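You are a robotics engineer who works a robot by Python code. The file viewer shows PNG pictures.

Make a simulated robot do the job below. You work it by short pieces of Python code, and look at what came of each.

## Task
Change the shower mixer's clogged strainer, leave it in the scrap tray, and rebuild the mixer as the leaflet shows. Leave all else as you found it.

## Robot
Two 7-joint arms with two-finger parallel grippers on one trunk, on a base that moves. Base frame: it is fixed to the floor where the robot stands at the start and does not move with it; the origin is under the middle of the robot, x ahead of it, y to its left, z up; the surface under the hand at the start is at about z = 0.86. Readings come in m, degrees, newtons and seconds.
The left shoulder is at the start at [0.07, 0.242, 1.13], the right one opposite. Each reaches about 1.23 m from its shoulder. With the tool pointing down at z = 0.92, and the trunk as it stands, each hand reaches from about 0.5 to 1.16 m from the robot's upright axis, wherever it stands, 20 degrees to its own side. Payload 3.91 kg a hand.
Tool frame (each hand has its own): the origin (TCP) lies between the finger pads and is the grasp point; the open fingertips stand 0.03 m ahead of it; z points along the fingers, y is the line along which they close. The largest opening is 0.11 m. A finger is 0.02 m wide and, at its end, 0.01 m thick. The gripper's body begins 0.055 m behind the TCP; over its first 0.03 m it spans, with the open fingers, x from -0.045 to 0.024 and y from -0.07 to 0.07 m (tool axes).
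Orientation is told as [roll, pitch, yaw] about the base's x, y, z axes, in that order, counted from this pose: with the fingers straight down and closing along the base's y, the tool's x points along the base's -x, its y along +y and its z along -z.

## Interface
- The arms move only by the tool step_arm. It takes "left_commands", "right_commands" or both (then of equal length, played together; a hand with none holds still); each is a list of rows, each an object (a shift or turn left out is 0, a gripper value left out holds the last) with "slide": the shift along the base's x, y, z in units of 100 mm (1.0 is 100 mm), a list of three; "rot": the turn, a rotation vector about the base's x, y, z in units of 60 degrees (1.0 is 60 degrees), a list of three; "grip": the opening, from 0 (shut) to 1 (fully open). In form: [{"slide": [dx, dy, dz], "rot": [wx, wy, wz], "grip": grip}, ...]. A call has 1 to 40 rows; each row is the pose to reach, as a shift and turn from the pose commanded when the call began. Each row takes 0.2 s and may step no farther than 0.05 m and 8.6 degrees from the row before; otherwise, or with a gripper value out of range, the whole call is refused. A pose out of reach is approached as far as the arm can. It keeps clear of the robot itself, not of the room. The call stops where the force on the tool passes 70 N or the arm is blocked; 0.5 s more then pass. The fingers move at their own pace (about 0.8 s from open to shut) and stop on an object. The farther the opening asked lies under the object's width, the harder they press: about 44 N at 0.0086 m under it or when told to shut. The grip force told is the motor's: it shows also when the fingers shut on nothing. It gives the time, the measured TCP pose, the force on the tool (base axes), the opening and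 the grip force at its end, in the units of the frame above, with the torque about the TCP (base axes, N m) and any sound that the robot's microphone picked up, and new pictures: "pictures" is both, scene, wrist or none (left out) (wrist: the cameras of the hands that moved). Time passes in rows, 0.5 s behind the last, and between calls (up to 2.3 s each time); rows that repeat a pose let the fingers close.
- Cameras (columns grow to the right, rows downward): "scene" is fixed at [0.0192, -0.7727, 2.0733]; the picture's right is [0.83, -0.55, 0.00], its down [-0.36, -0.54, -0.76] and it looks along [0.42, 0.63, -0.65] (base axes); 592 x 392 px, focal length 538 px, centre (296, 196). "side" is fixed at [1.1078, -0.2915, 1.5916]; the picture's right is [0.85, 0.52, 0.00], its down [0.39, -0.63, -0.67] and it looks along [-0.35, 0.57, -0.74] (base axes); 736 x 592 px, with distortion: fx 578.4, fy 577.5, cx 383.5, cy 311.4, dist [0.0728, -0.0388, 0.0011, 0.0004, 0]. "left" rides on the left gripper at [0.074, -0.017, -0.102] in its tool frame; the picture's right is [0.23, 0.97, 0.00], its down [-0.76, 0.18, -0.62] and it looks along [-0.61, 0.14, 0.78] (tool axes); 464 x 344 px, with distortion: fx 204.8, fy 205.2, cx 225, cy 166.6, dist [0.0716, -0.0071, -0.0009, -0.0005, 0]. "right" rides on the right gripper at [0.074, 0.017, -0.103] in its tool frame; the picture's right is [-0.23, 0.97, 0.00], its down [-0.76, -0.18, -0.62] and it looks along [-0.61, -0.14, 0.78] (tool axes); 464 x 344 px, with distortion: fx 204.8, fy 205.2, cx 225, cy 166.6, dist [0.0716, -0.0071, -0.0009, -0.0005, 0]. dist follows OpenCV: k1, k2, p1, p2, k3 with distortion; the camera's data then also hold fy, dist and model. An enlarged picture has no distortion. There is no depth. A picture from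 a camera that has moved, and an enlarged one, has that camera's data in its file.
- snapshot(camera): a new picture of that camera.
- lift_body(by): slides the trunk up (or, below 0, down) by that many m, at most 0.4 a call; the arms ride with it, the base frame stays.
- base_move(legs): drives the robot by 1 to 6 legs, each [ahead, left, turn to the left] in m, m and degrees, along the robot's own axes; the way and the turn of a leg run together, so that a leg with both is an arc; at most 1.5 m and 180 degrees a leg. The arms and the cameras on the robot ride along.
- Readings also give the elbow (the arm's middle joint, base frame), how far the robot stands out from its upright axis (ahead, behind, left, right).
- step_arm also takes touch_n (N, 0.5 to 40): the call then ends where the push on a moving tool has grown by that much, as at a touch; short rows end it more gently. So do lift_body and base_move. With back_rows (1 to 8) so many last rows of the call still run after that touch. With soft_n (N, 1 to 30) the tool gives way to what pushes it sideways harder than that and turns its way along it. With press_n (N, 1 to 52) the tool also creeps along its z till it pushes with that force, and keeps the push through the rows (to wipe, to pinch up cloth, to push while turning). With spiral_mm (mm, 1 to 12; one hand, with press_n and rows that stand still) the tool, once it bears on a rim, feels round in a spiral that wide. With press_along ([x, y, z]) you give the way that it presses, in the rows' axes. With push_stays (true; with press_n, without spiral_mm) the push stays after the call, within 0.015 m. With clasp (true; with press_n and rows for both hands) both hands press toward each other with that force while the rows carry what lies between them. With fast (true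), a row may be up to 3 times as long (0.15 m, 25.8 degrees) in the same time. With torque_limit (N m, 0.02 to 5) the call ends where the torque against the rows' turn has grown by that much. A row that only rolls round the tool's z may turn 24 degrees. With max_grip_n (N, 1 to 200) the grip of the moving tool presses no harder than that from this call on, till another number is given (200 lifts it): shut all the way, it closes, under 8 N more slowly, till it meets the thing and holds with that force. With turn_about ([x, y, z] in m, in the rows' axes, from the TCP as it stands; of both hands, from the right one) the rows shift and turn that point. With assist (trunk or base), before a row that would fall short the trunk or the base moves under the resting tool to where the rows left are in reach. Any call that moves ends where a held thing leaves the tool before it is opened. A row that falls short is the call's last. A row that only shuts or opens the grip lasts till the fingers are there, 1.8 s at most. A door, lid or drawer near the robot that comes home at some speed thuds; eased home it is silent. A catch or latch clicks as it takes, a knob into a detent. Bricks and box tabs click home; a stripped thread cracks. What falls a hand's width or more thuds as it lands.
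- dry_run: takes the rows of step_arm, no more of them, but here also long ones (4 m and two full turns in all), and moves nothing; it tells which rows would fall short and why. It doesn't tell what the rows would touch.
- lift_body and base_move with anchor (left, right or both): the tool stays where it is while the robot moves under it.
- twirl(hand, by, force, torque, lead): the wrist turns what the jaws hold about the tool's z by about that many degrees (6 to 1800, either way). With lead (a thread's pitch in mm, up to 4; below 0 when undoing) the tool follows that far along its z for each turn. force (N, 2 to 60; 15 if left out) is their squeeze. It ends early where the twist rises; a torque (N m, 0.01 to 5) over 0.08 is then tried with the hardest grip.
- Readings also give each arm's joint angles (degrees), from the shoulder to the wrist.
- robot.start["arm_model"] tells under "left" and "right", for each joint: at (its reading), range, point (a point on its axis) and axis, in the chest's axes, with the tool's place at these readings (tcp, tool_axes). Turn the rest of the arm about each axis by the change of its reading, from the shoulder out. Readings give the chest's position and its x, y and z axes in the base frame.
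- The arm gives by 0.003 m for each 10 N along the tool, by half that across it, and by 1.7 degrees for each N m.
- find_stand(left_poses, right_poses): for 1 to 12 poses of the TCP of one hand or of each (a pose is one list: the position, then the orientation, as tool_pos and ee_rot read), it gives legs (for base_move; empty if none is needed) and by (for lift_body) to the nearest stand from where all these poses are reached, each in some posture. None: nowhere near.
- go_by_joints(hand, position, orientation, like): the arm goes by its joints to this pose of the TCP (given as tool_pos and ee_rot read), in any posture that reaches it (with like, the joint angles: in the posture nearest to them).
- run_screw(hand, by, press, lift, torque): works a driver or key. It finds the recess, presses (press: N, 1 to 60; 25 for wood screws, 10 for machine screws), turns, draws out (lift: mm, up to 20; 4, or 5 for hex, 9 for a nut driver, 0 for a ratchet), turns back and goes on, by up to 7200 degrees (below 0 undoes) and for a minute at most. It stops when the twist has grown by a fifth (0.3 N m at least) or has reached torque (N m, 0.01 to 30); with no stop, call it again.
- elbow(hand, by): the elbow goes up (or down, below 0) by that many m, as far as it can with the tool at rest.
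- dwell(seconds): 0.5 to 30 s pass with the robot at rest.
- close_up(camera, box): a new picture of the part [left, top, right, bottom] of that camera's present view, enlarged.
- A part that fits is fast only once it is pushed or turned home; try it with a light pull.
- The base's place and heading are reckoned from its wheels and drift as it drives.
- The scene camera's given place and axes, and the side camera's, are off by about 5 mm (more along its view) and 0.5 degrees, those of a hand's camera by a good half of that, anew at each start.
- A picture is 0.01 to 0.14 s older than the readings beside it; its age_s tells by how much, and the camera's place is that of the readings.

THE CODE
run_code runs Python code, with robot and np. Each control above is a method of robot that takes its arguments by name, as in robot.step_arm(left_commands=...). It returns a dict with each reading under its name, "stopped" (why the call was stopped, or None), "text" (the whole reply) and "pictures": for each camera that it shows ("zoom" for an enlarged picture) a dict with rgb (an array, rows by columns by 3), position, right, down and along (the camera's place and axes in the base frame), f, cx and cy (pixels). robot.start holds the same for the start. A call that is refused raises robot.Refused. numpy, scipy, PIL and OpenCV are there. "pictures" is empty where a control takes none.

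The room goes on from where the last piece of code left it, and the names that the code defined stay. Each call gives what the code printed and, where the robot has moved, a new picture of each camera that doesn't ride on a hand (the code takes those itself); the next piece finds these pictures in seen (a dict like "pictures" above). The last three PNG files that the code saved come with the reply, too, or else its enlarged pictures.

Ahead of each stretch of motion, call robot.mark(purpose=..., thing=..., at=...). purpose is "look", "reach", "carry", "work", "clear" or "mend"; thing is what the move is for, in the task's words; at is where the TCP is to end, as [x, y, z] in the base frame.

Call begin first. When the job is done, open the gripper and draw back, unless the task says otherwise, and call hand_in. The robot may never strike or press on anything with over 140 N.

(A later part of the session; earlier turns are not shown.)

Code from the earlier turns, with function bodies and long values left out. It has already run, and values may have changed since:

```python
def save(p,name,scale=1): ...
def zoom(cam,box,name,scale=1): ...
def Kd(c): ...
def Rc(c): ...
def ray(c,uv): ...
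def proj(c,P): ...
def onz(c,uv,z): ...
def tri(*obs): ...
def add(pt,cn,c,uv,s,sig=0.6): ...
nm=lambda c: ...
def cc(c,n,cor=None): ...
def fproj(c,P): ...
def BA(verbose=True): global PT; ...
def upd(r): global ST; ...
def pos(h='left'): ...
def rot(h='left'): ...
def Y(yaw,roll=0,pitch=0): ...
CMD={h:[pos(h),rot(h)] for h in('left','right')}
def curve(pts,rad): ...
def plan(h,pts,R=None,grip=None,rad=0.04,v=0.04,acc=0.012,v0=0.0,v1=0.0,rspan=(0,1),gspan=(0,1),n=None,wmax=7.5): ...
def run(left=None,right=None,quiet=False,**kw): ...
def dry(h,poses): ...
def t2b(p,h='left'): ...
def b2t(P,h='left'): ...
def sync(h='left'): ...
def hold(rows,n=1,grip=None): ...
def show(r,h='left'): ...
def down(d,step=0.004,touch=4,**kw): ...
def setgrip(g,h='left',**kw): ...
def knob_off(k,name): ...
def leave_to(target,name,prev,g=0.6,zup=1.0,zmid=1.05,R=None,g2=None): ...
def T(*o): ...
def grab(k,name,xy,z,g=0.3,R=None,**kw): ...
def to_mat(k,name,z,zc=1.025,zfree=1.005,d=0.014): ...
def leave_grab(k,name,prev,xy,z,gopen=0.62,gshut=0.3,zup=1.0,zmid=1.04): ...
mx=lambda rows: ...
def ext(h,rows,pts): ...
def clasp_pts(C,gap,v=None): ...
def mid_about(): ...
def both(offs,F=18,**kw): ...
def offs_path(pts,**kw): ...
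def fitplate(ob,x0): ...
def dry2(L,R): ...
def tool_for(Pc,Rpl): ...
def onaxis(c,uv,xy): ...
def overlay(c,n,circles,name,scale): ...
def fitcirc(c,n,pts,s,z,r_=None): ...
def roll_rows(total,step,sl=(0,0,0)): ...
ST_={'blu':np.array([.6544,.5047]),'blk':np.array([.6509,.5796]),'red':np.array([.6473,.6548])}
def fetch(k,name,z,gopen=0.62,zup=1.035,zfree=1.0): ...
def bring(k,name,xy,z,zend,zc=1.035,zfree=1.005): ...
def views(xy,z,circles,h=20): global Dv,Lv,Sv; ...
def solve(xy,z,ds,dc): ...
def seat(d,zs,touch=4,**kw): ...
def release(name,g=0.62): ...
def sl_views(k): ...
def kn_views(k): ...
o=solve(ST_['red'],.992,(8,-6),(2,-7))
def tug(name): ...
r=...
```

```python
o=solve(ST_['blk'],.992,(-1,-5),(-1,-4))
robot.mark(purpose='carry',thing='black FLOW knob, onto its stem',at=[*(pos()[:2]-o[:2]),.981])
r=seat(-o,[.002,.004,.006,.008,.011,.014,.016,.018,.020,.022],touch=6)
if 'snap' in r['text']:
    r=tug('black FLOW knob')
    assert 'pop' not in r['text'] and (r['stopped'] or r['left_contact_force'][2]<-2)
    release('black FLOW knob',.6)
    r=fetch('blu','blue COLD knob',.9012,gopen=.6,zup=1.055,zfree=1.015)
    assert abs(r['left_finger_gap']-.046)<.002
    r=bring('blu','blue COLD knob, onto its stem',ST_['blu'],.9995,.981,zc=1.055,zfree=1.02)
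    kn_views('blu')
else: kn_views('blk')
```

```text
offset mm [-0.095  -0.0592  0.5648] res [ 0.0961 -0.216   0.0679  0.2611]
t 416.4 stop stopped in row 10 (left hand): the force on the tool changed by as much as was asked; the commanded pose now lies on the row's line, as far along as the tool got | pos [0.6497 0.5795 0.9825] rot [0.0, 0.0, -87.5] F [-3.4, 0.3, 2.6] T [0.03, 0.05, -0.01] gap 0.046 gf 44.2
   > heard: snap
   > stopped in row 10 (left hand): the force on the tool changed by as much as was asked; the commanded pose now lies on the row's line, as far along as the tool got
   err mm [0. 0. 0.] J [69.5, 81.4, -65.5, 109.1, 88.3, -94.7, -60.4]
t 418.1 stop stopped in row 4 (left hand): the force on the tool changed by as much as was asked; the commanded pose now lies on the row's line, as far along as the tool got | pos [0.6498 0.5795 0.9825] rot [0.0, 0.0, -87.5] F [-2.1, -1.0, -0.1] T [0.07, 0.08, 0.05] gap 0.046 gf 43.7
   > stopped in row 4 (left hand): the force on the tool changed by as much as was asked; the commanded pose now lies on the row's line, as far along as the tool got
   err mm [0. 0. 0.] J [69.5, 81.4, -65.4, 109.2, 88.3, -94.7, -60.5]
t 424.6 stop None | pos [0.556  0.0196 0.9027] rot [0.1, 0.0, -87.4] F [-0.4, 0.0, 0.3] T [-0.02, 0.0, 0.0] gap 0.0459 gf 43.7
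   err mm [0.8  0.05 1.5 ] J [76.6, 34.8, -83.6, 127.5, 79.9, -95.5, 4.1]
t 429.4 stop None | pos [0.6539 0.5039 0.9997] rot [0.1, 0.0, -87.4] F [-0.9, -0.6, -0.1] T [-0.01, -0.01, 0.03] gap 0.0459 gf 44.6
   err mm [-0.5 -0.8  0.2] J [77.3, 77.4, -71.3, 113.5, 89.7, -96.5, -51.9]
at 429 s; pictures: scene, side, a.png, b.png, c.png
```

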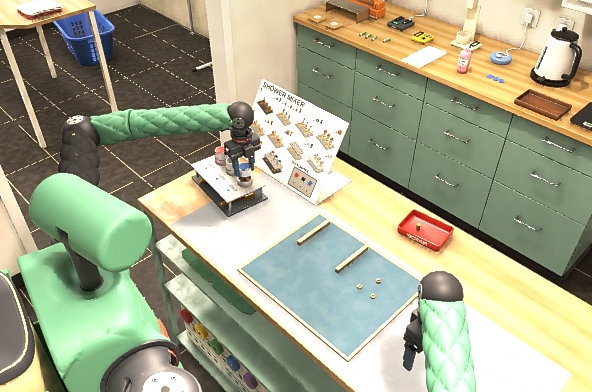

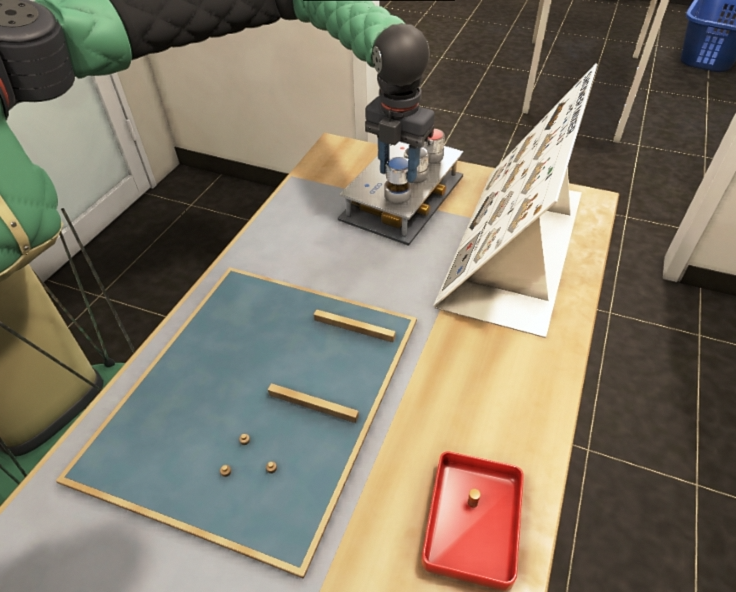

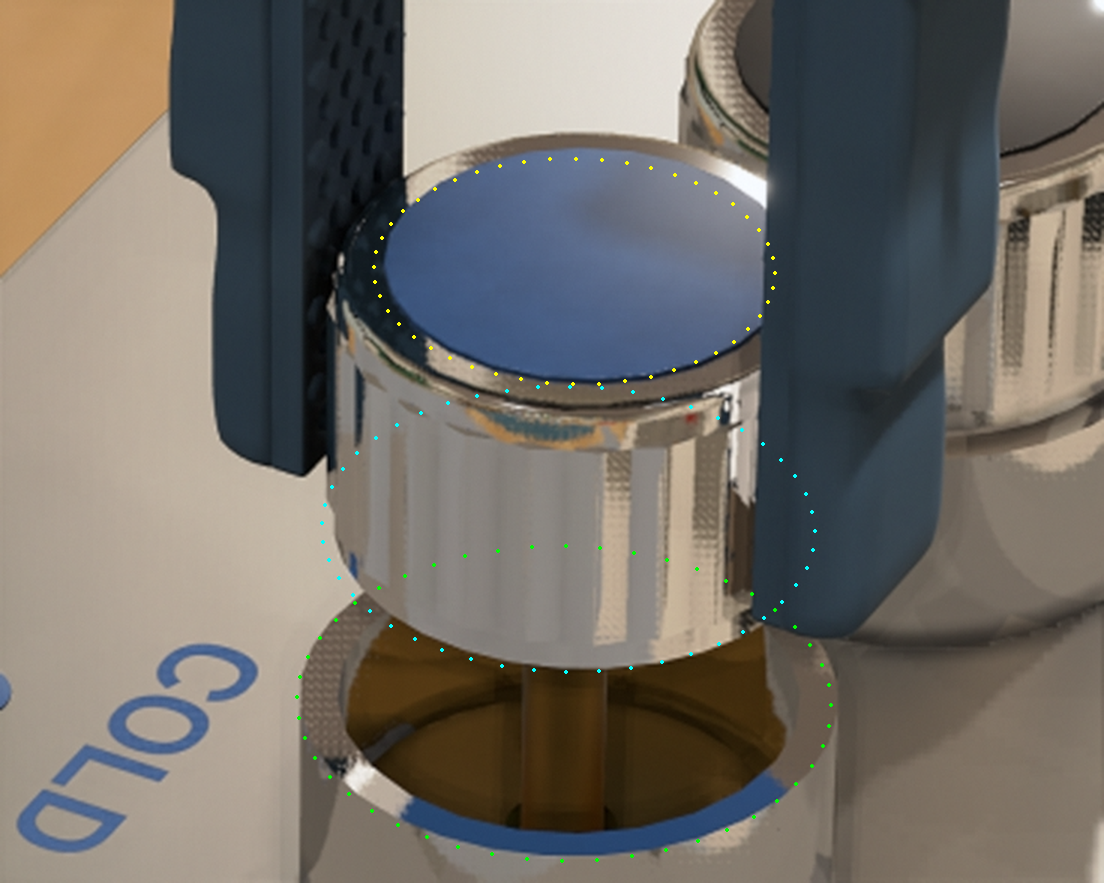

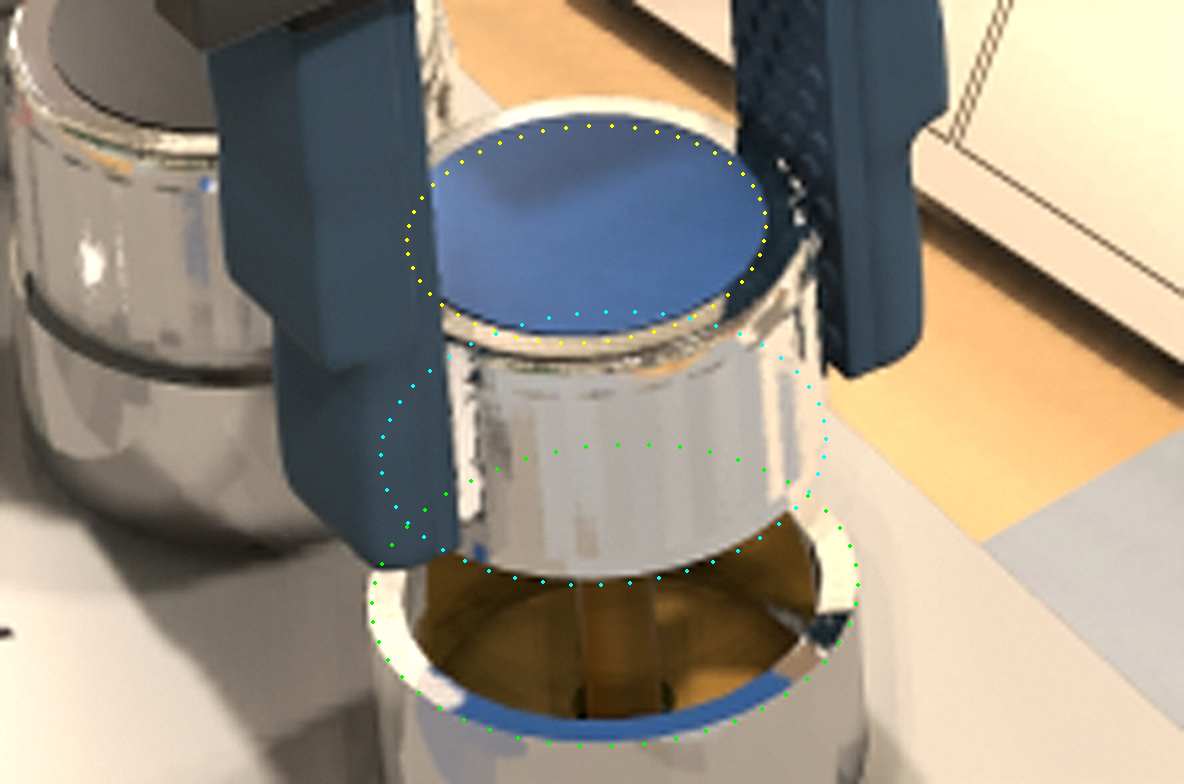

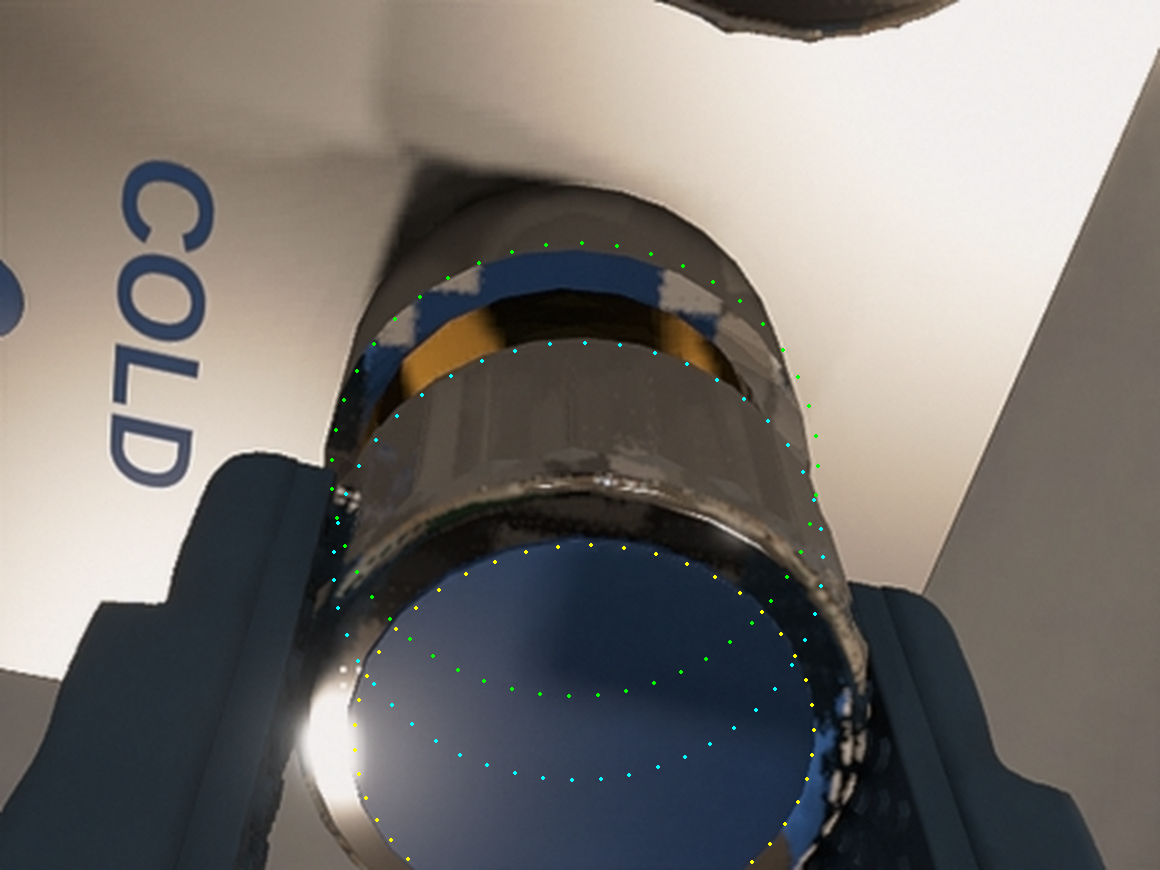

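```python
o=solve(ST_['blu'],.992,(11,-6),(0,-11))
robot.mark(purpose='carry',thing='blue COLD knob, onto its stem',at=[*(pos()[:2]-o[:2]),.981])
r=seat(-o,[.002,.004,.006,.008,.011,.014,.016,.018,.020,.022],touch=6)
if 'snap' in r['text']:
    r=tug('blue COLD knob')
    assert 'pop' not in r['text'] and (r['stopped'] or r['left_contact_force'][2]<-2)
    release('blue COLD knob',.62)
    p=CMD['left'][0]
    robot.mark(purpose='clear',thing='shower mixer',at=[.58,.33,1.08])
    r=run(left=plan('left',[[p[0],p[1],1.07],[.58,.33,1.08]],grip=1.0,gspan=(.35,.9),v=.035,rad=.045))
    Sz=zoom('scene',[185,140,283,220],'a.png',2)
    Dz=zoom('side',[335,120,470,245],'b.png',1.5)
    z=zoom('side',[400,420,560,590],'c.png',1)
else: kn_views('blu')
```

```text
offset mm [0.6246 0.9992 0.394 ] res [ 0.3811 -0.8766  0.3127  1.0518]
t 432.1 stop stopped in row 10 (left hand): the force on the tool changed by as much as was asked; the commanded pose now lies on the row's line, as far along as the tool got | pos [0.6543 0.5024 0.9825] rot [0.1, -0.2, -87.4] F [-3.0, -2.9, 0.8] T [-0.09, 0.05, 0.0] gap 0.0459 gf 44.3
   > heard: snap
   > stopped in row 10 (left hand): the force on the tool changed by as much as was asked; the commanded pose now lies on the row's line, as far along as the tool got
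   err mm [0. 0. 0.] J [75.7, 77.5, -71.7, 113.6, 88.8, -94.8, -52.0]
t 433.5 stop stopped in row 4 (left hand): the force on the tool changed by as much as was asked; the commanded pose now lies on the row's line, as far along as the tool got | pos [0.6543 0.5024 0.9825] rot [0.1, -0.1, -87.4] F [0.0, -1.2, -1.1] T [-0.08, -0.04, 0.01] gap 0.0458 gf 44.0
   > stopped in row 4 (left hand): the force on the tool changed by as much as was asked; the commanded pose now lies on the row's line, as far along as the tool got
   err mm [0. 0. 0.] J [75.7, 77.5, -71.6, 113.8, 88.7, -94.8, -51.8]
t 437.7 stop None | pos [0.5806 0.3328 1.0789] rot [0.2, -0.3, -87.4] F [1.1, 0.6, -0.2] T [0.0, -0.03, 0.02] gap 0.1098 gf 0.1
   err mm [ 0.6  2.8 -1.1] J [80.8, 68.2, -64.3, 128.3, 97.7, -105.0, -27.0]
at 438 s; pictures: scene, side, a.png, b.png, c.png
```

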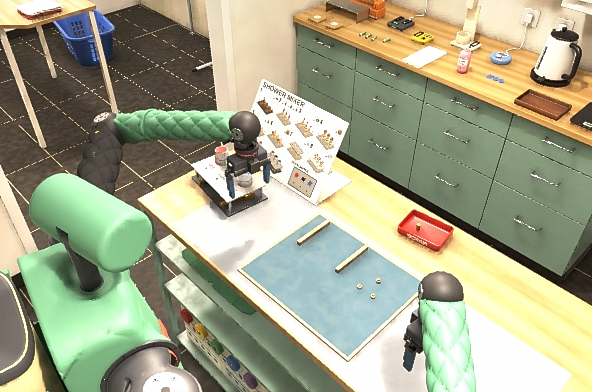

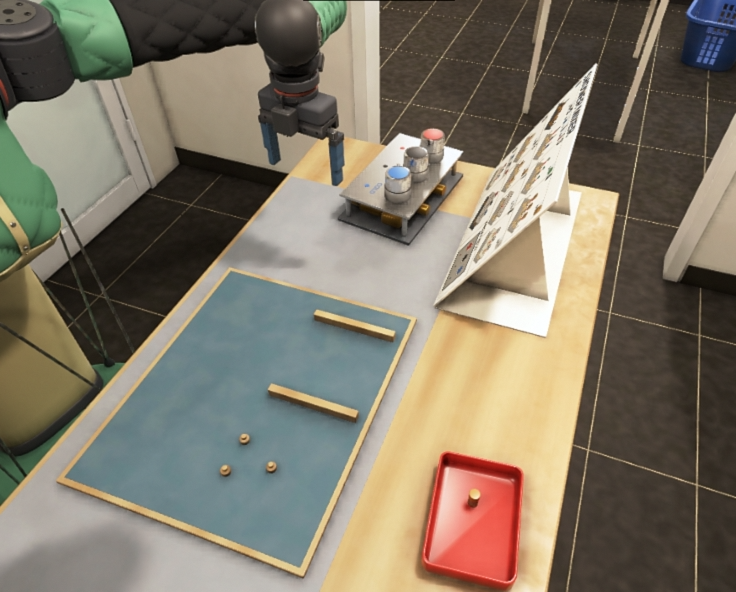

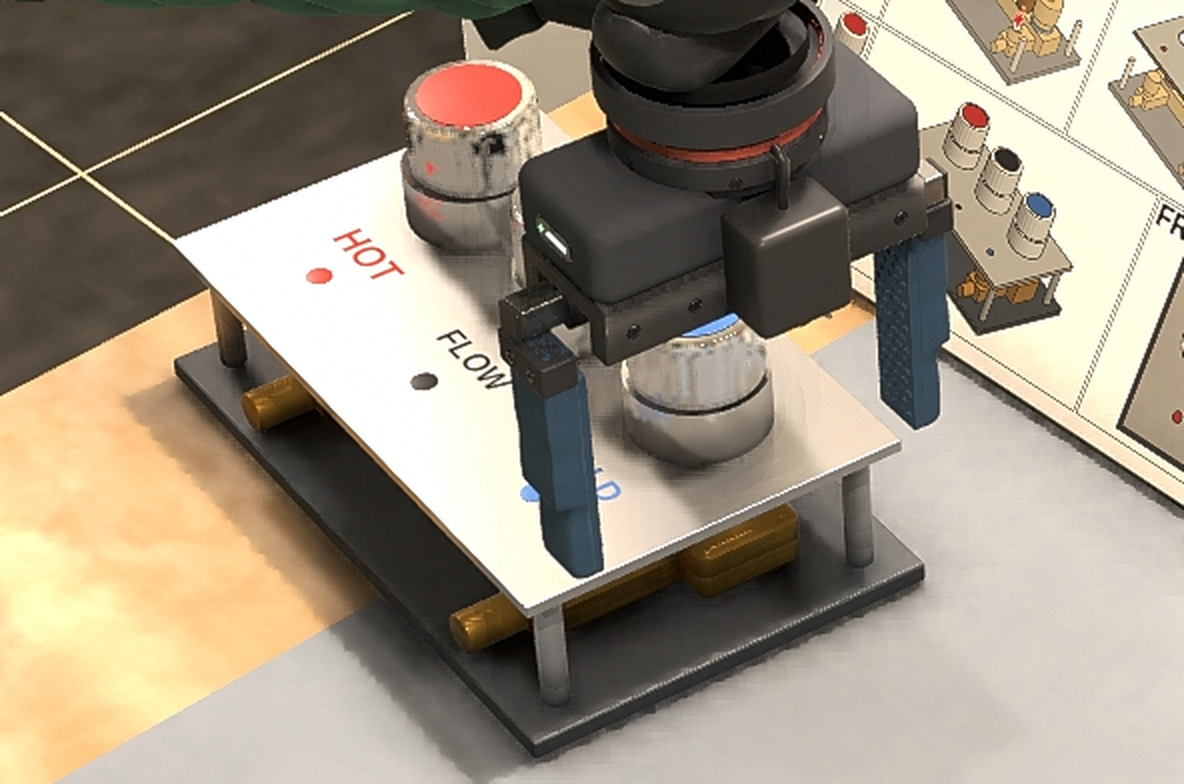

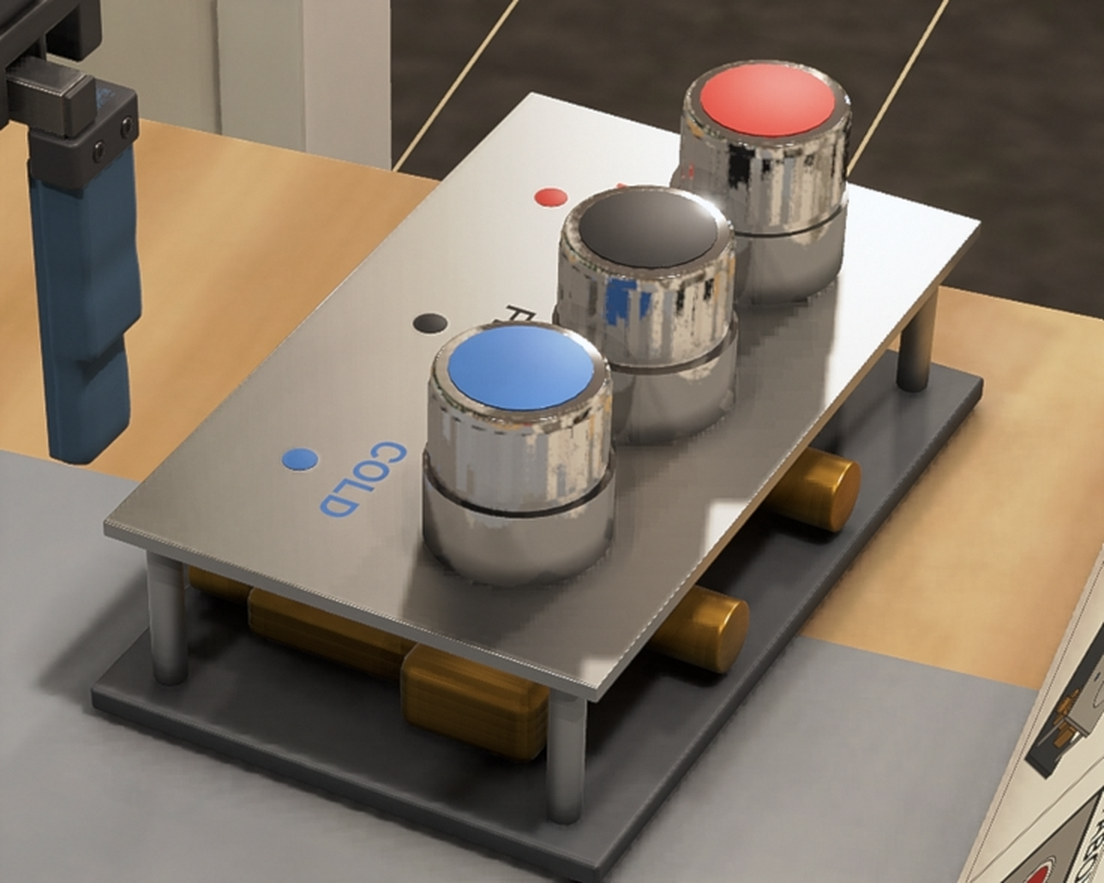

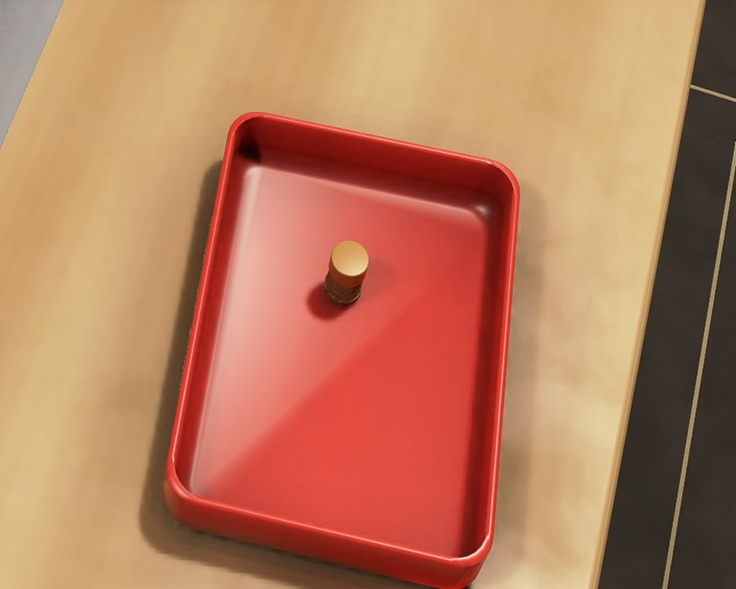

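Request:
hand_in()

```text
Handed in.
```

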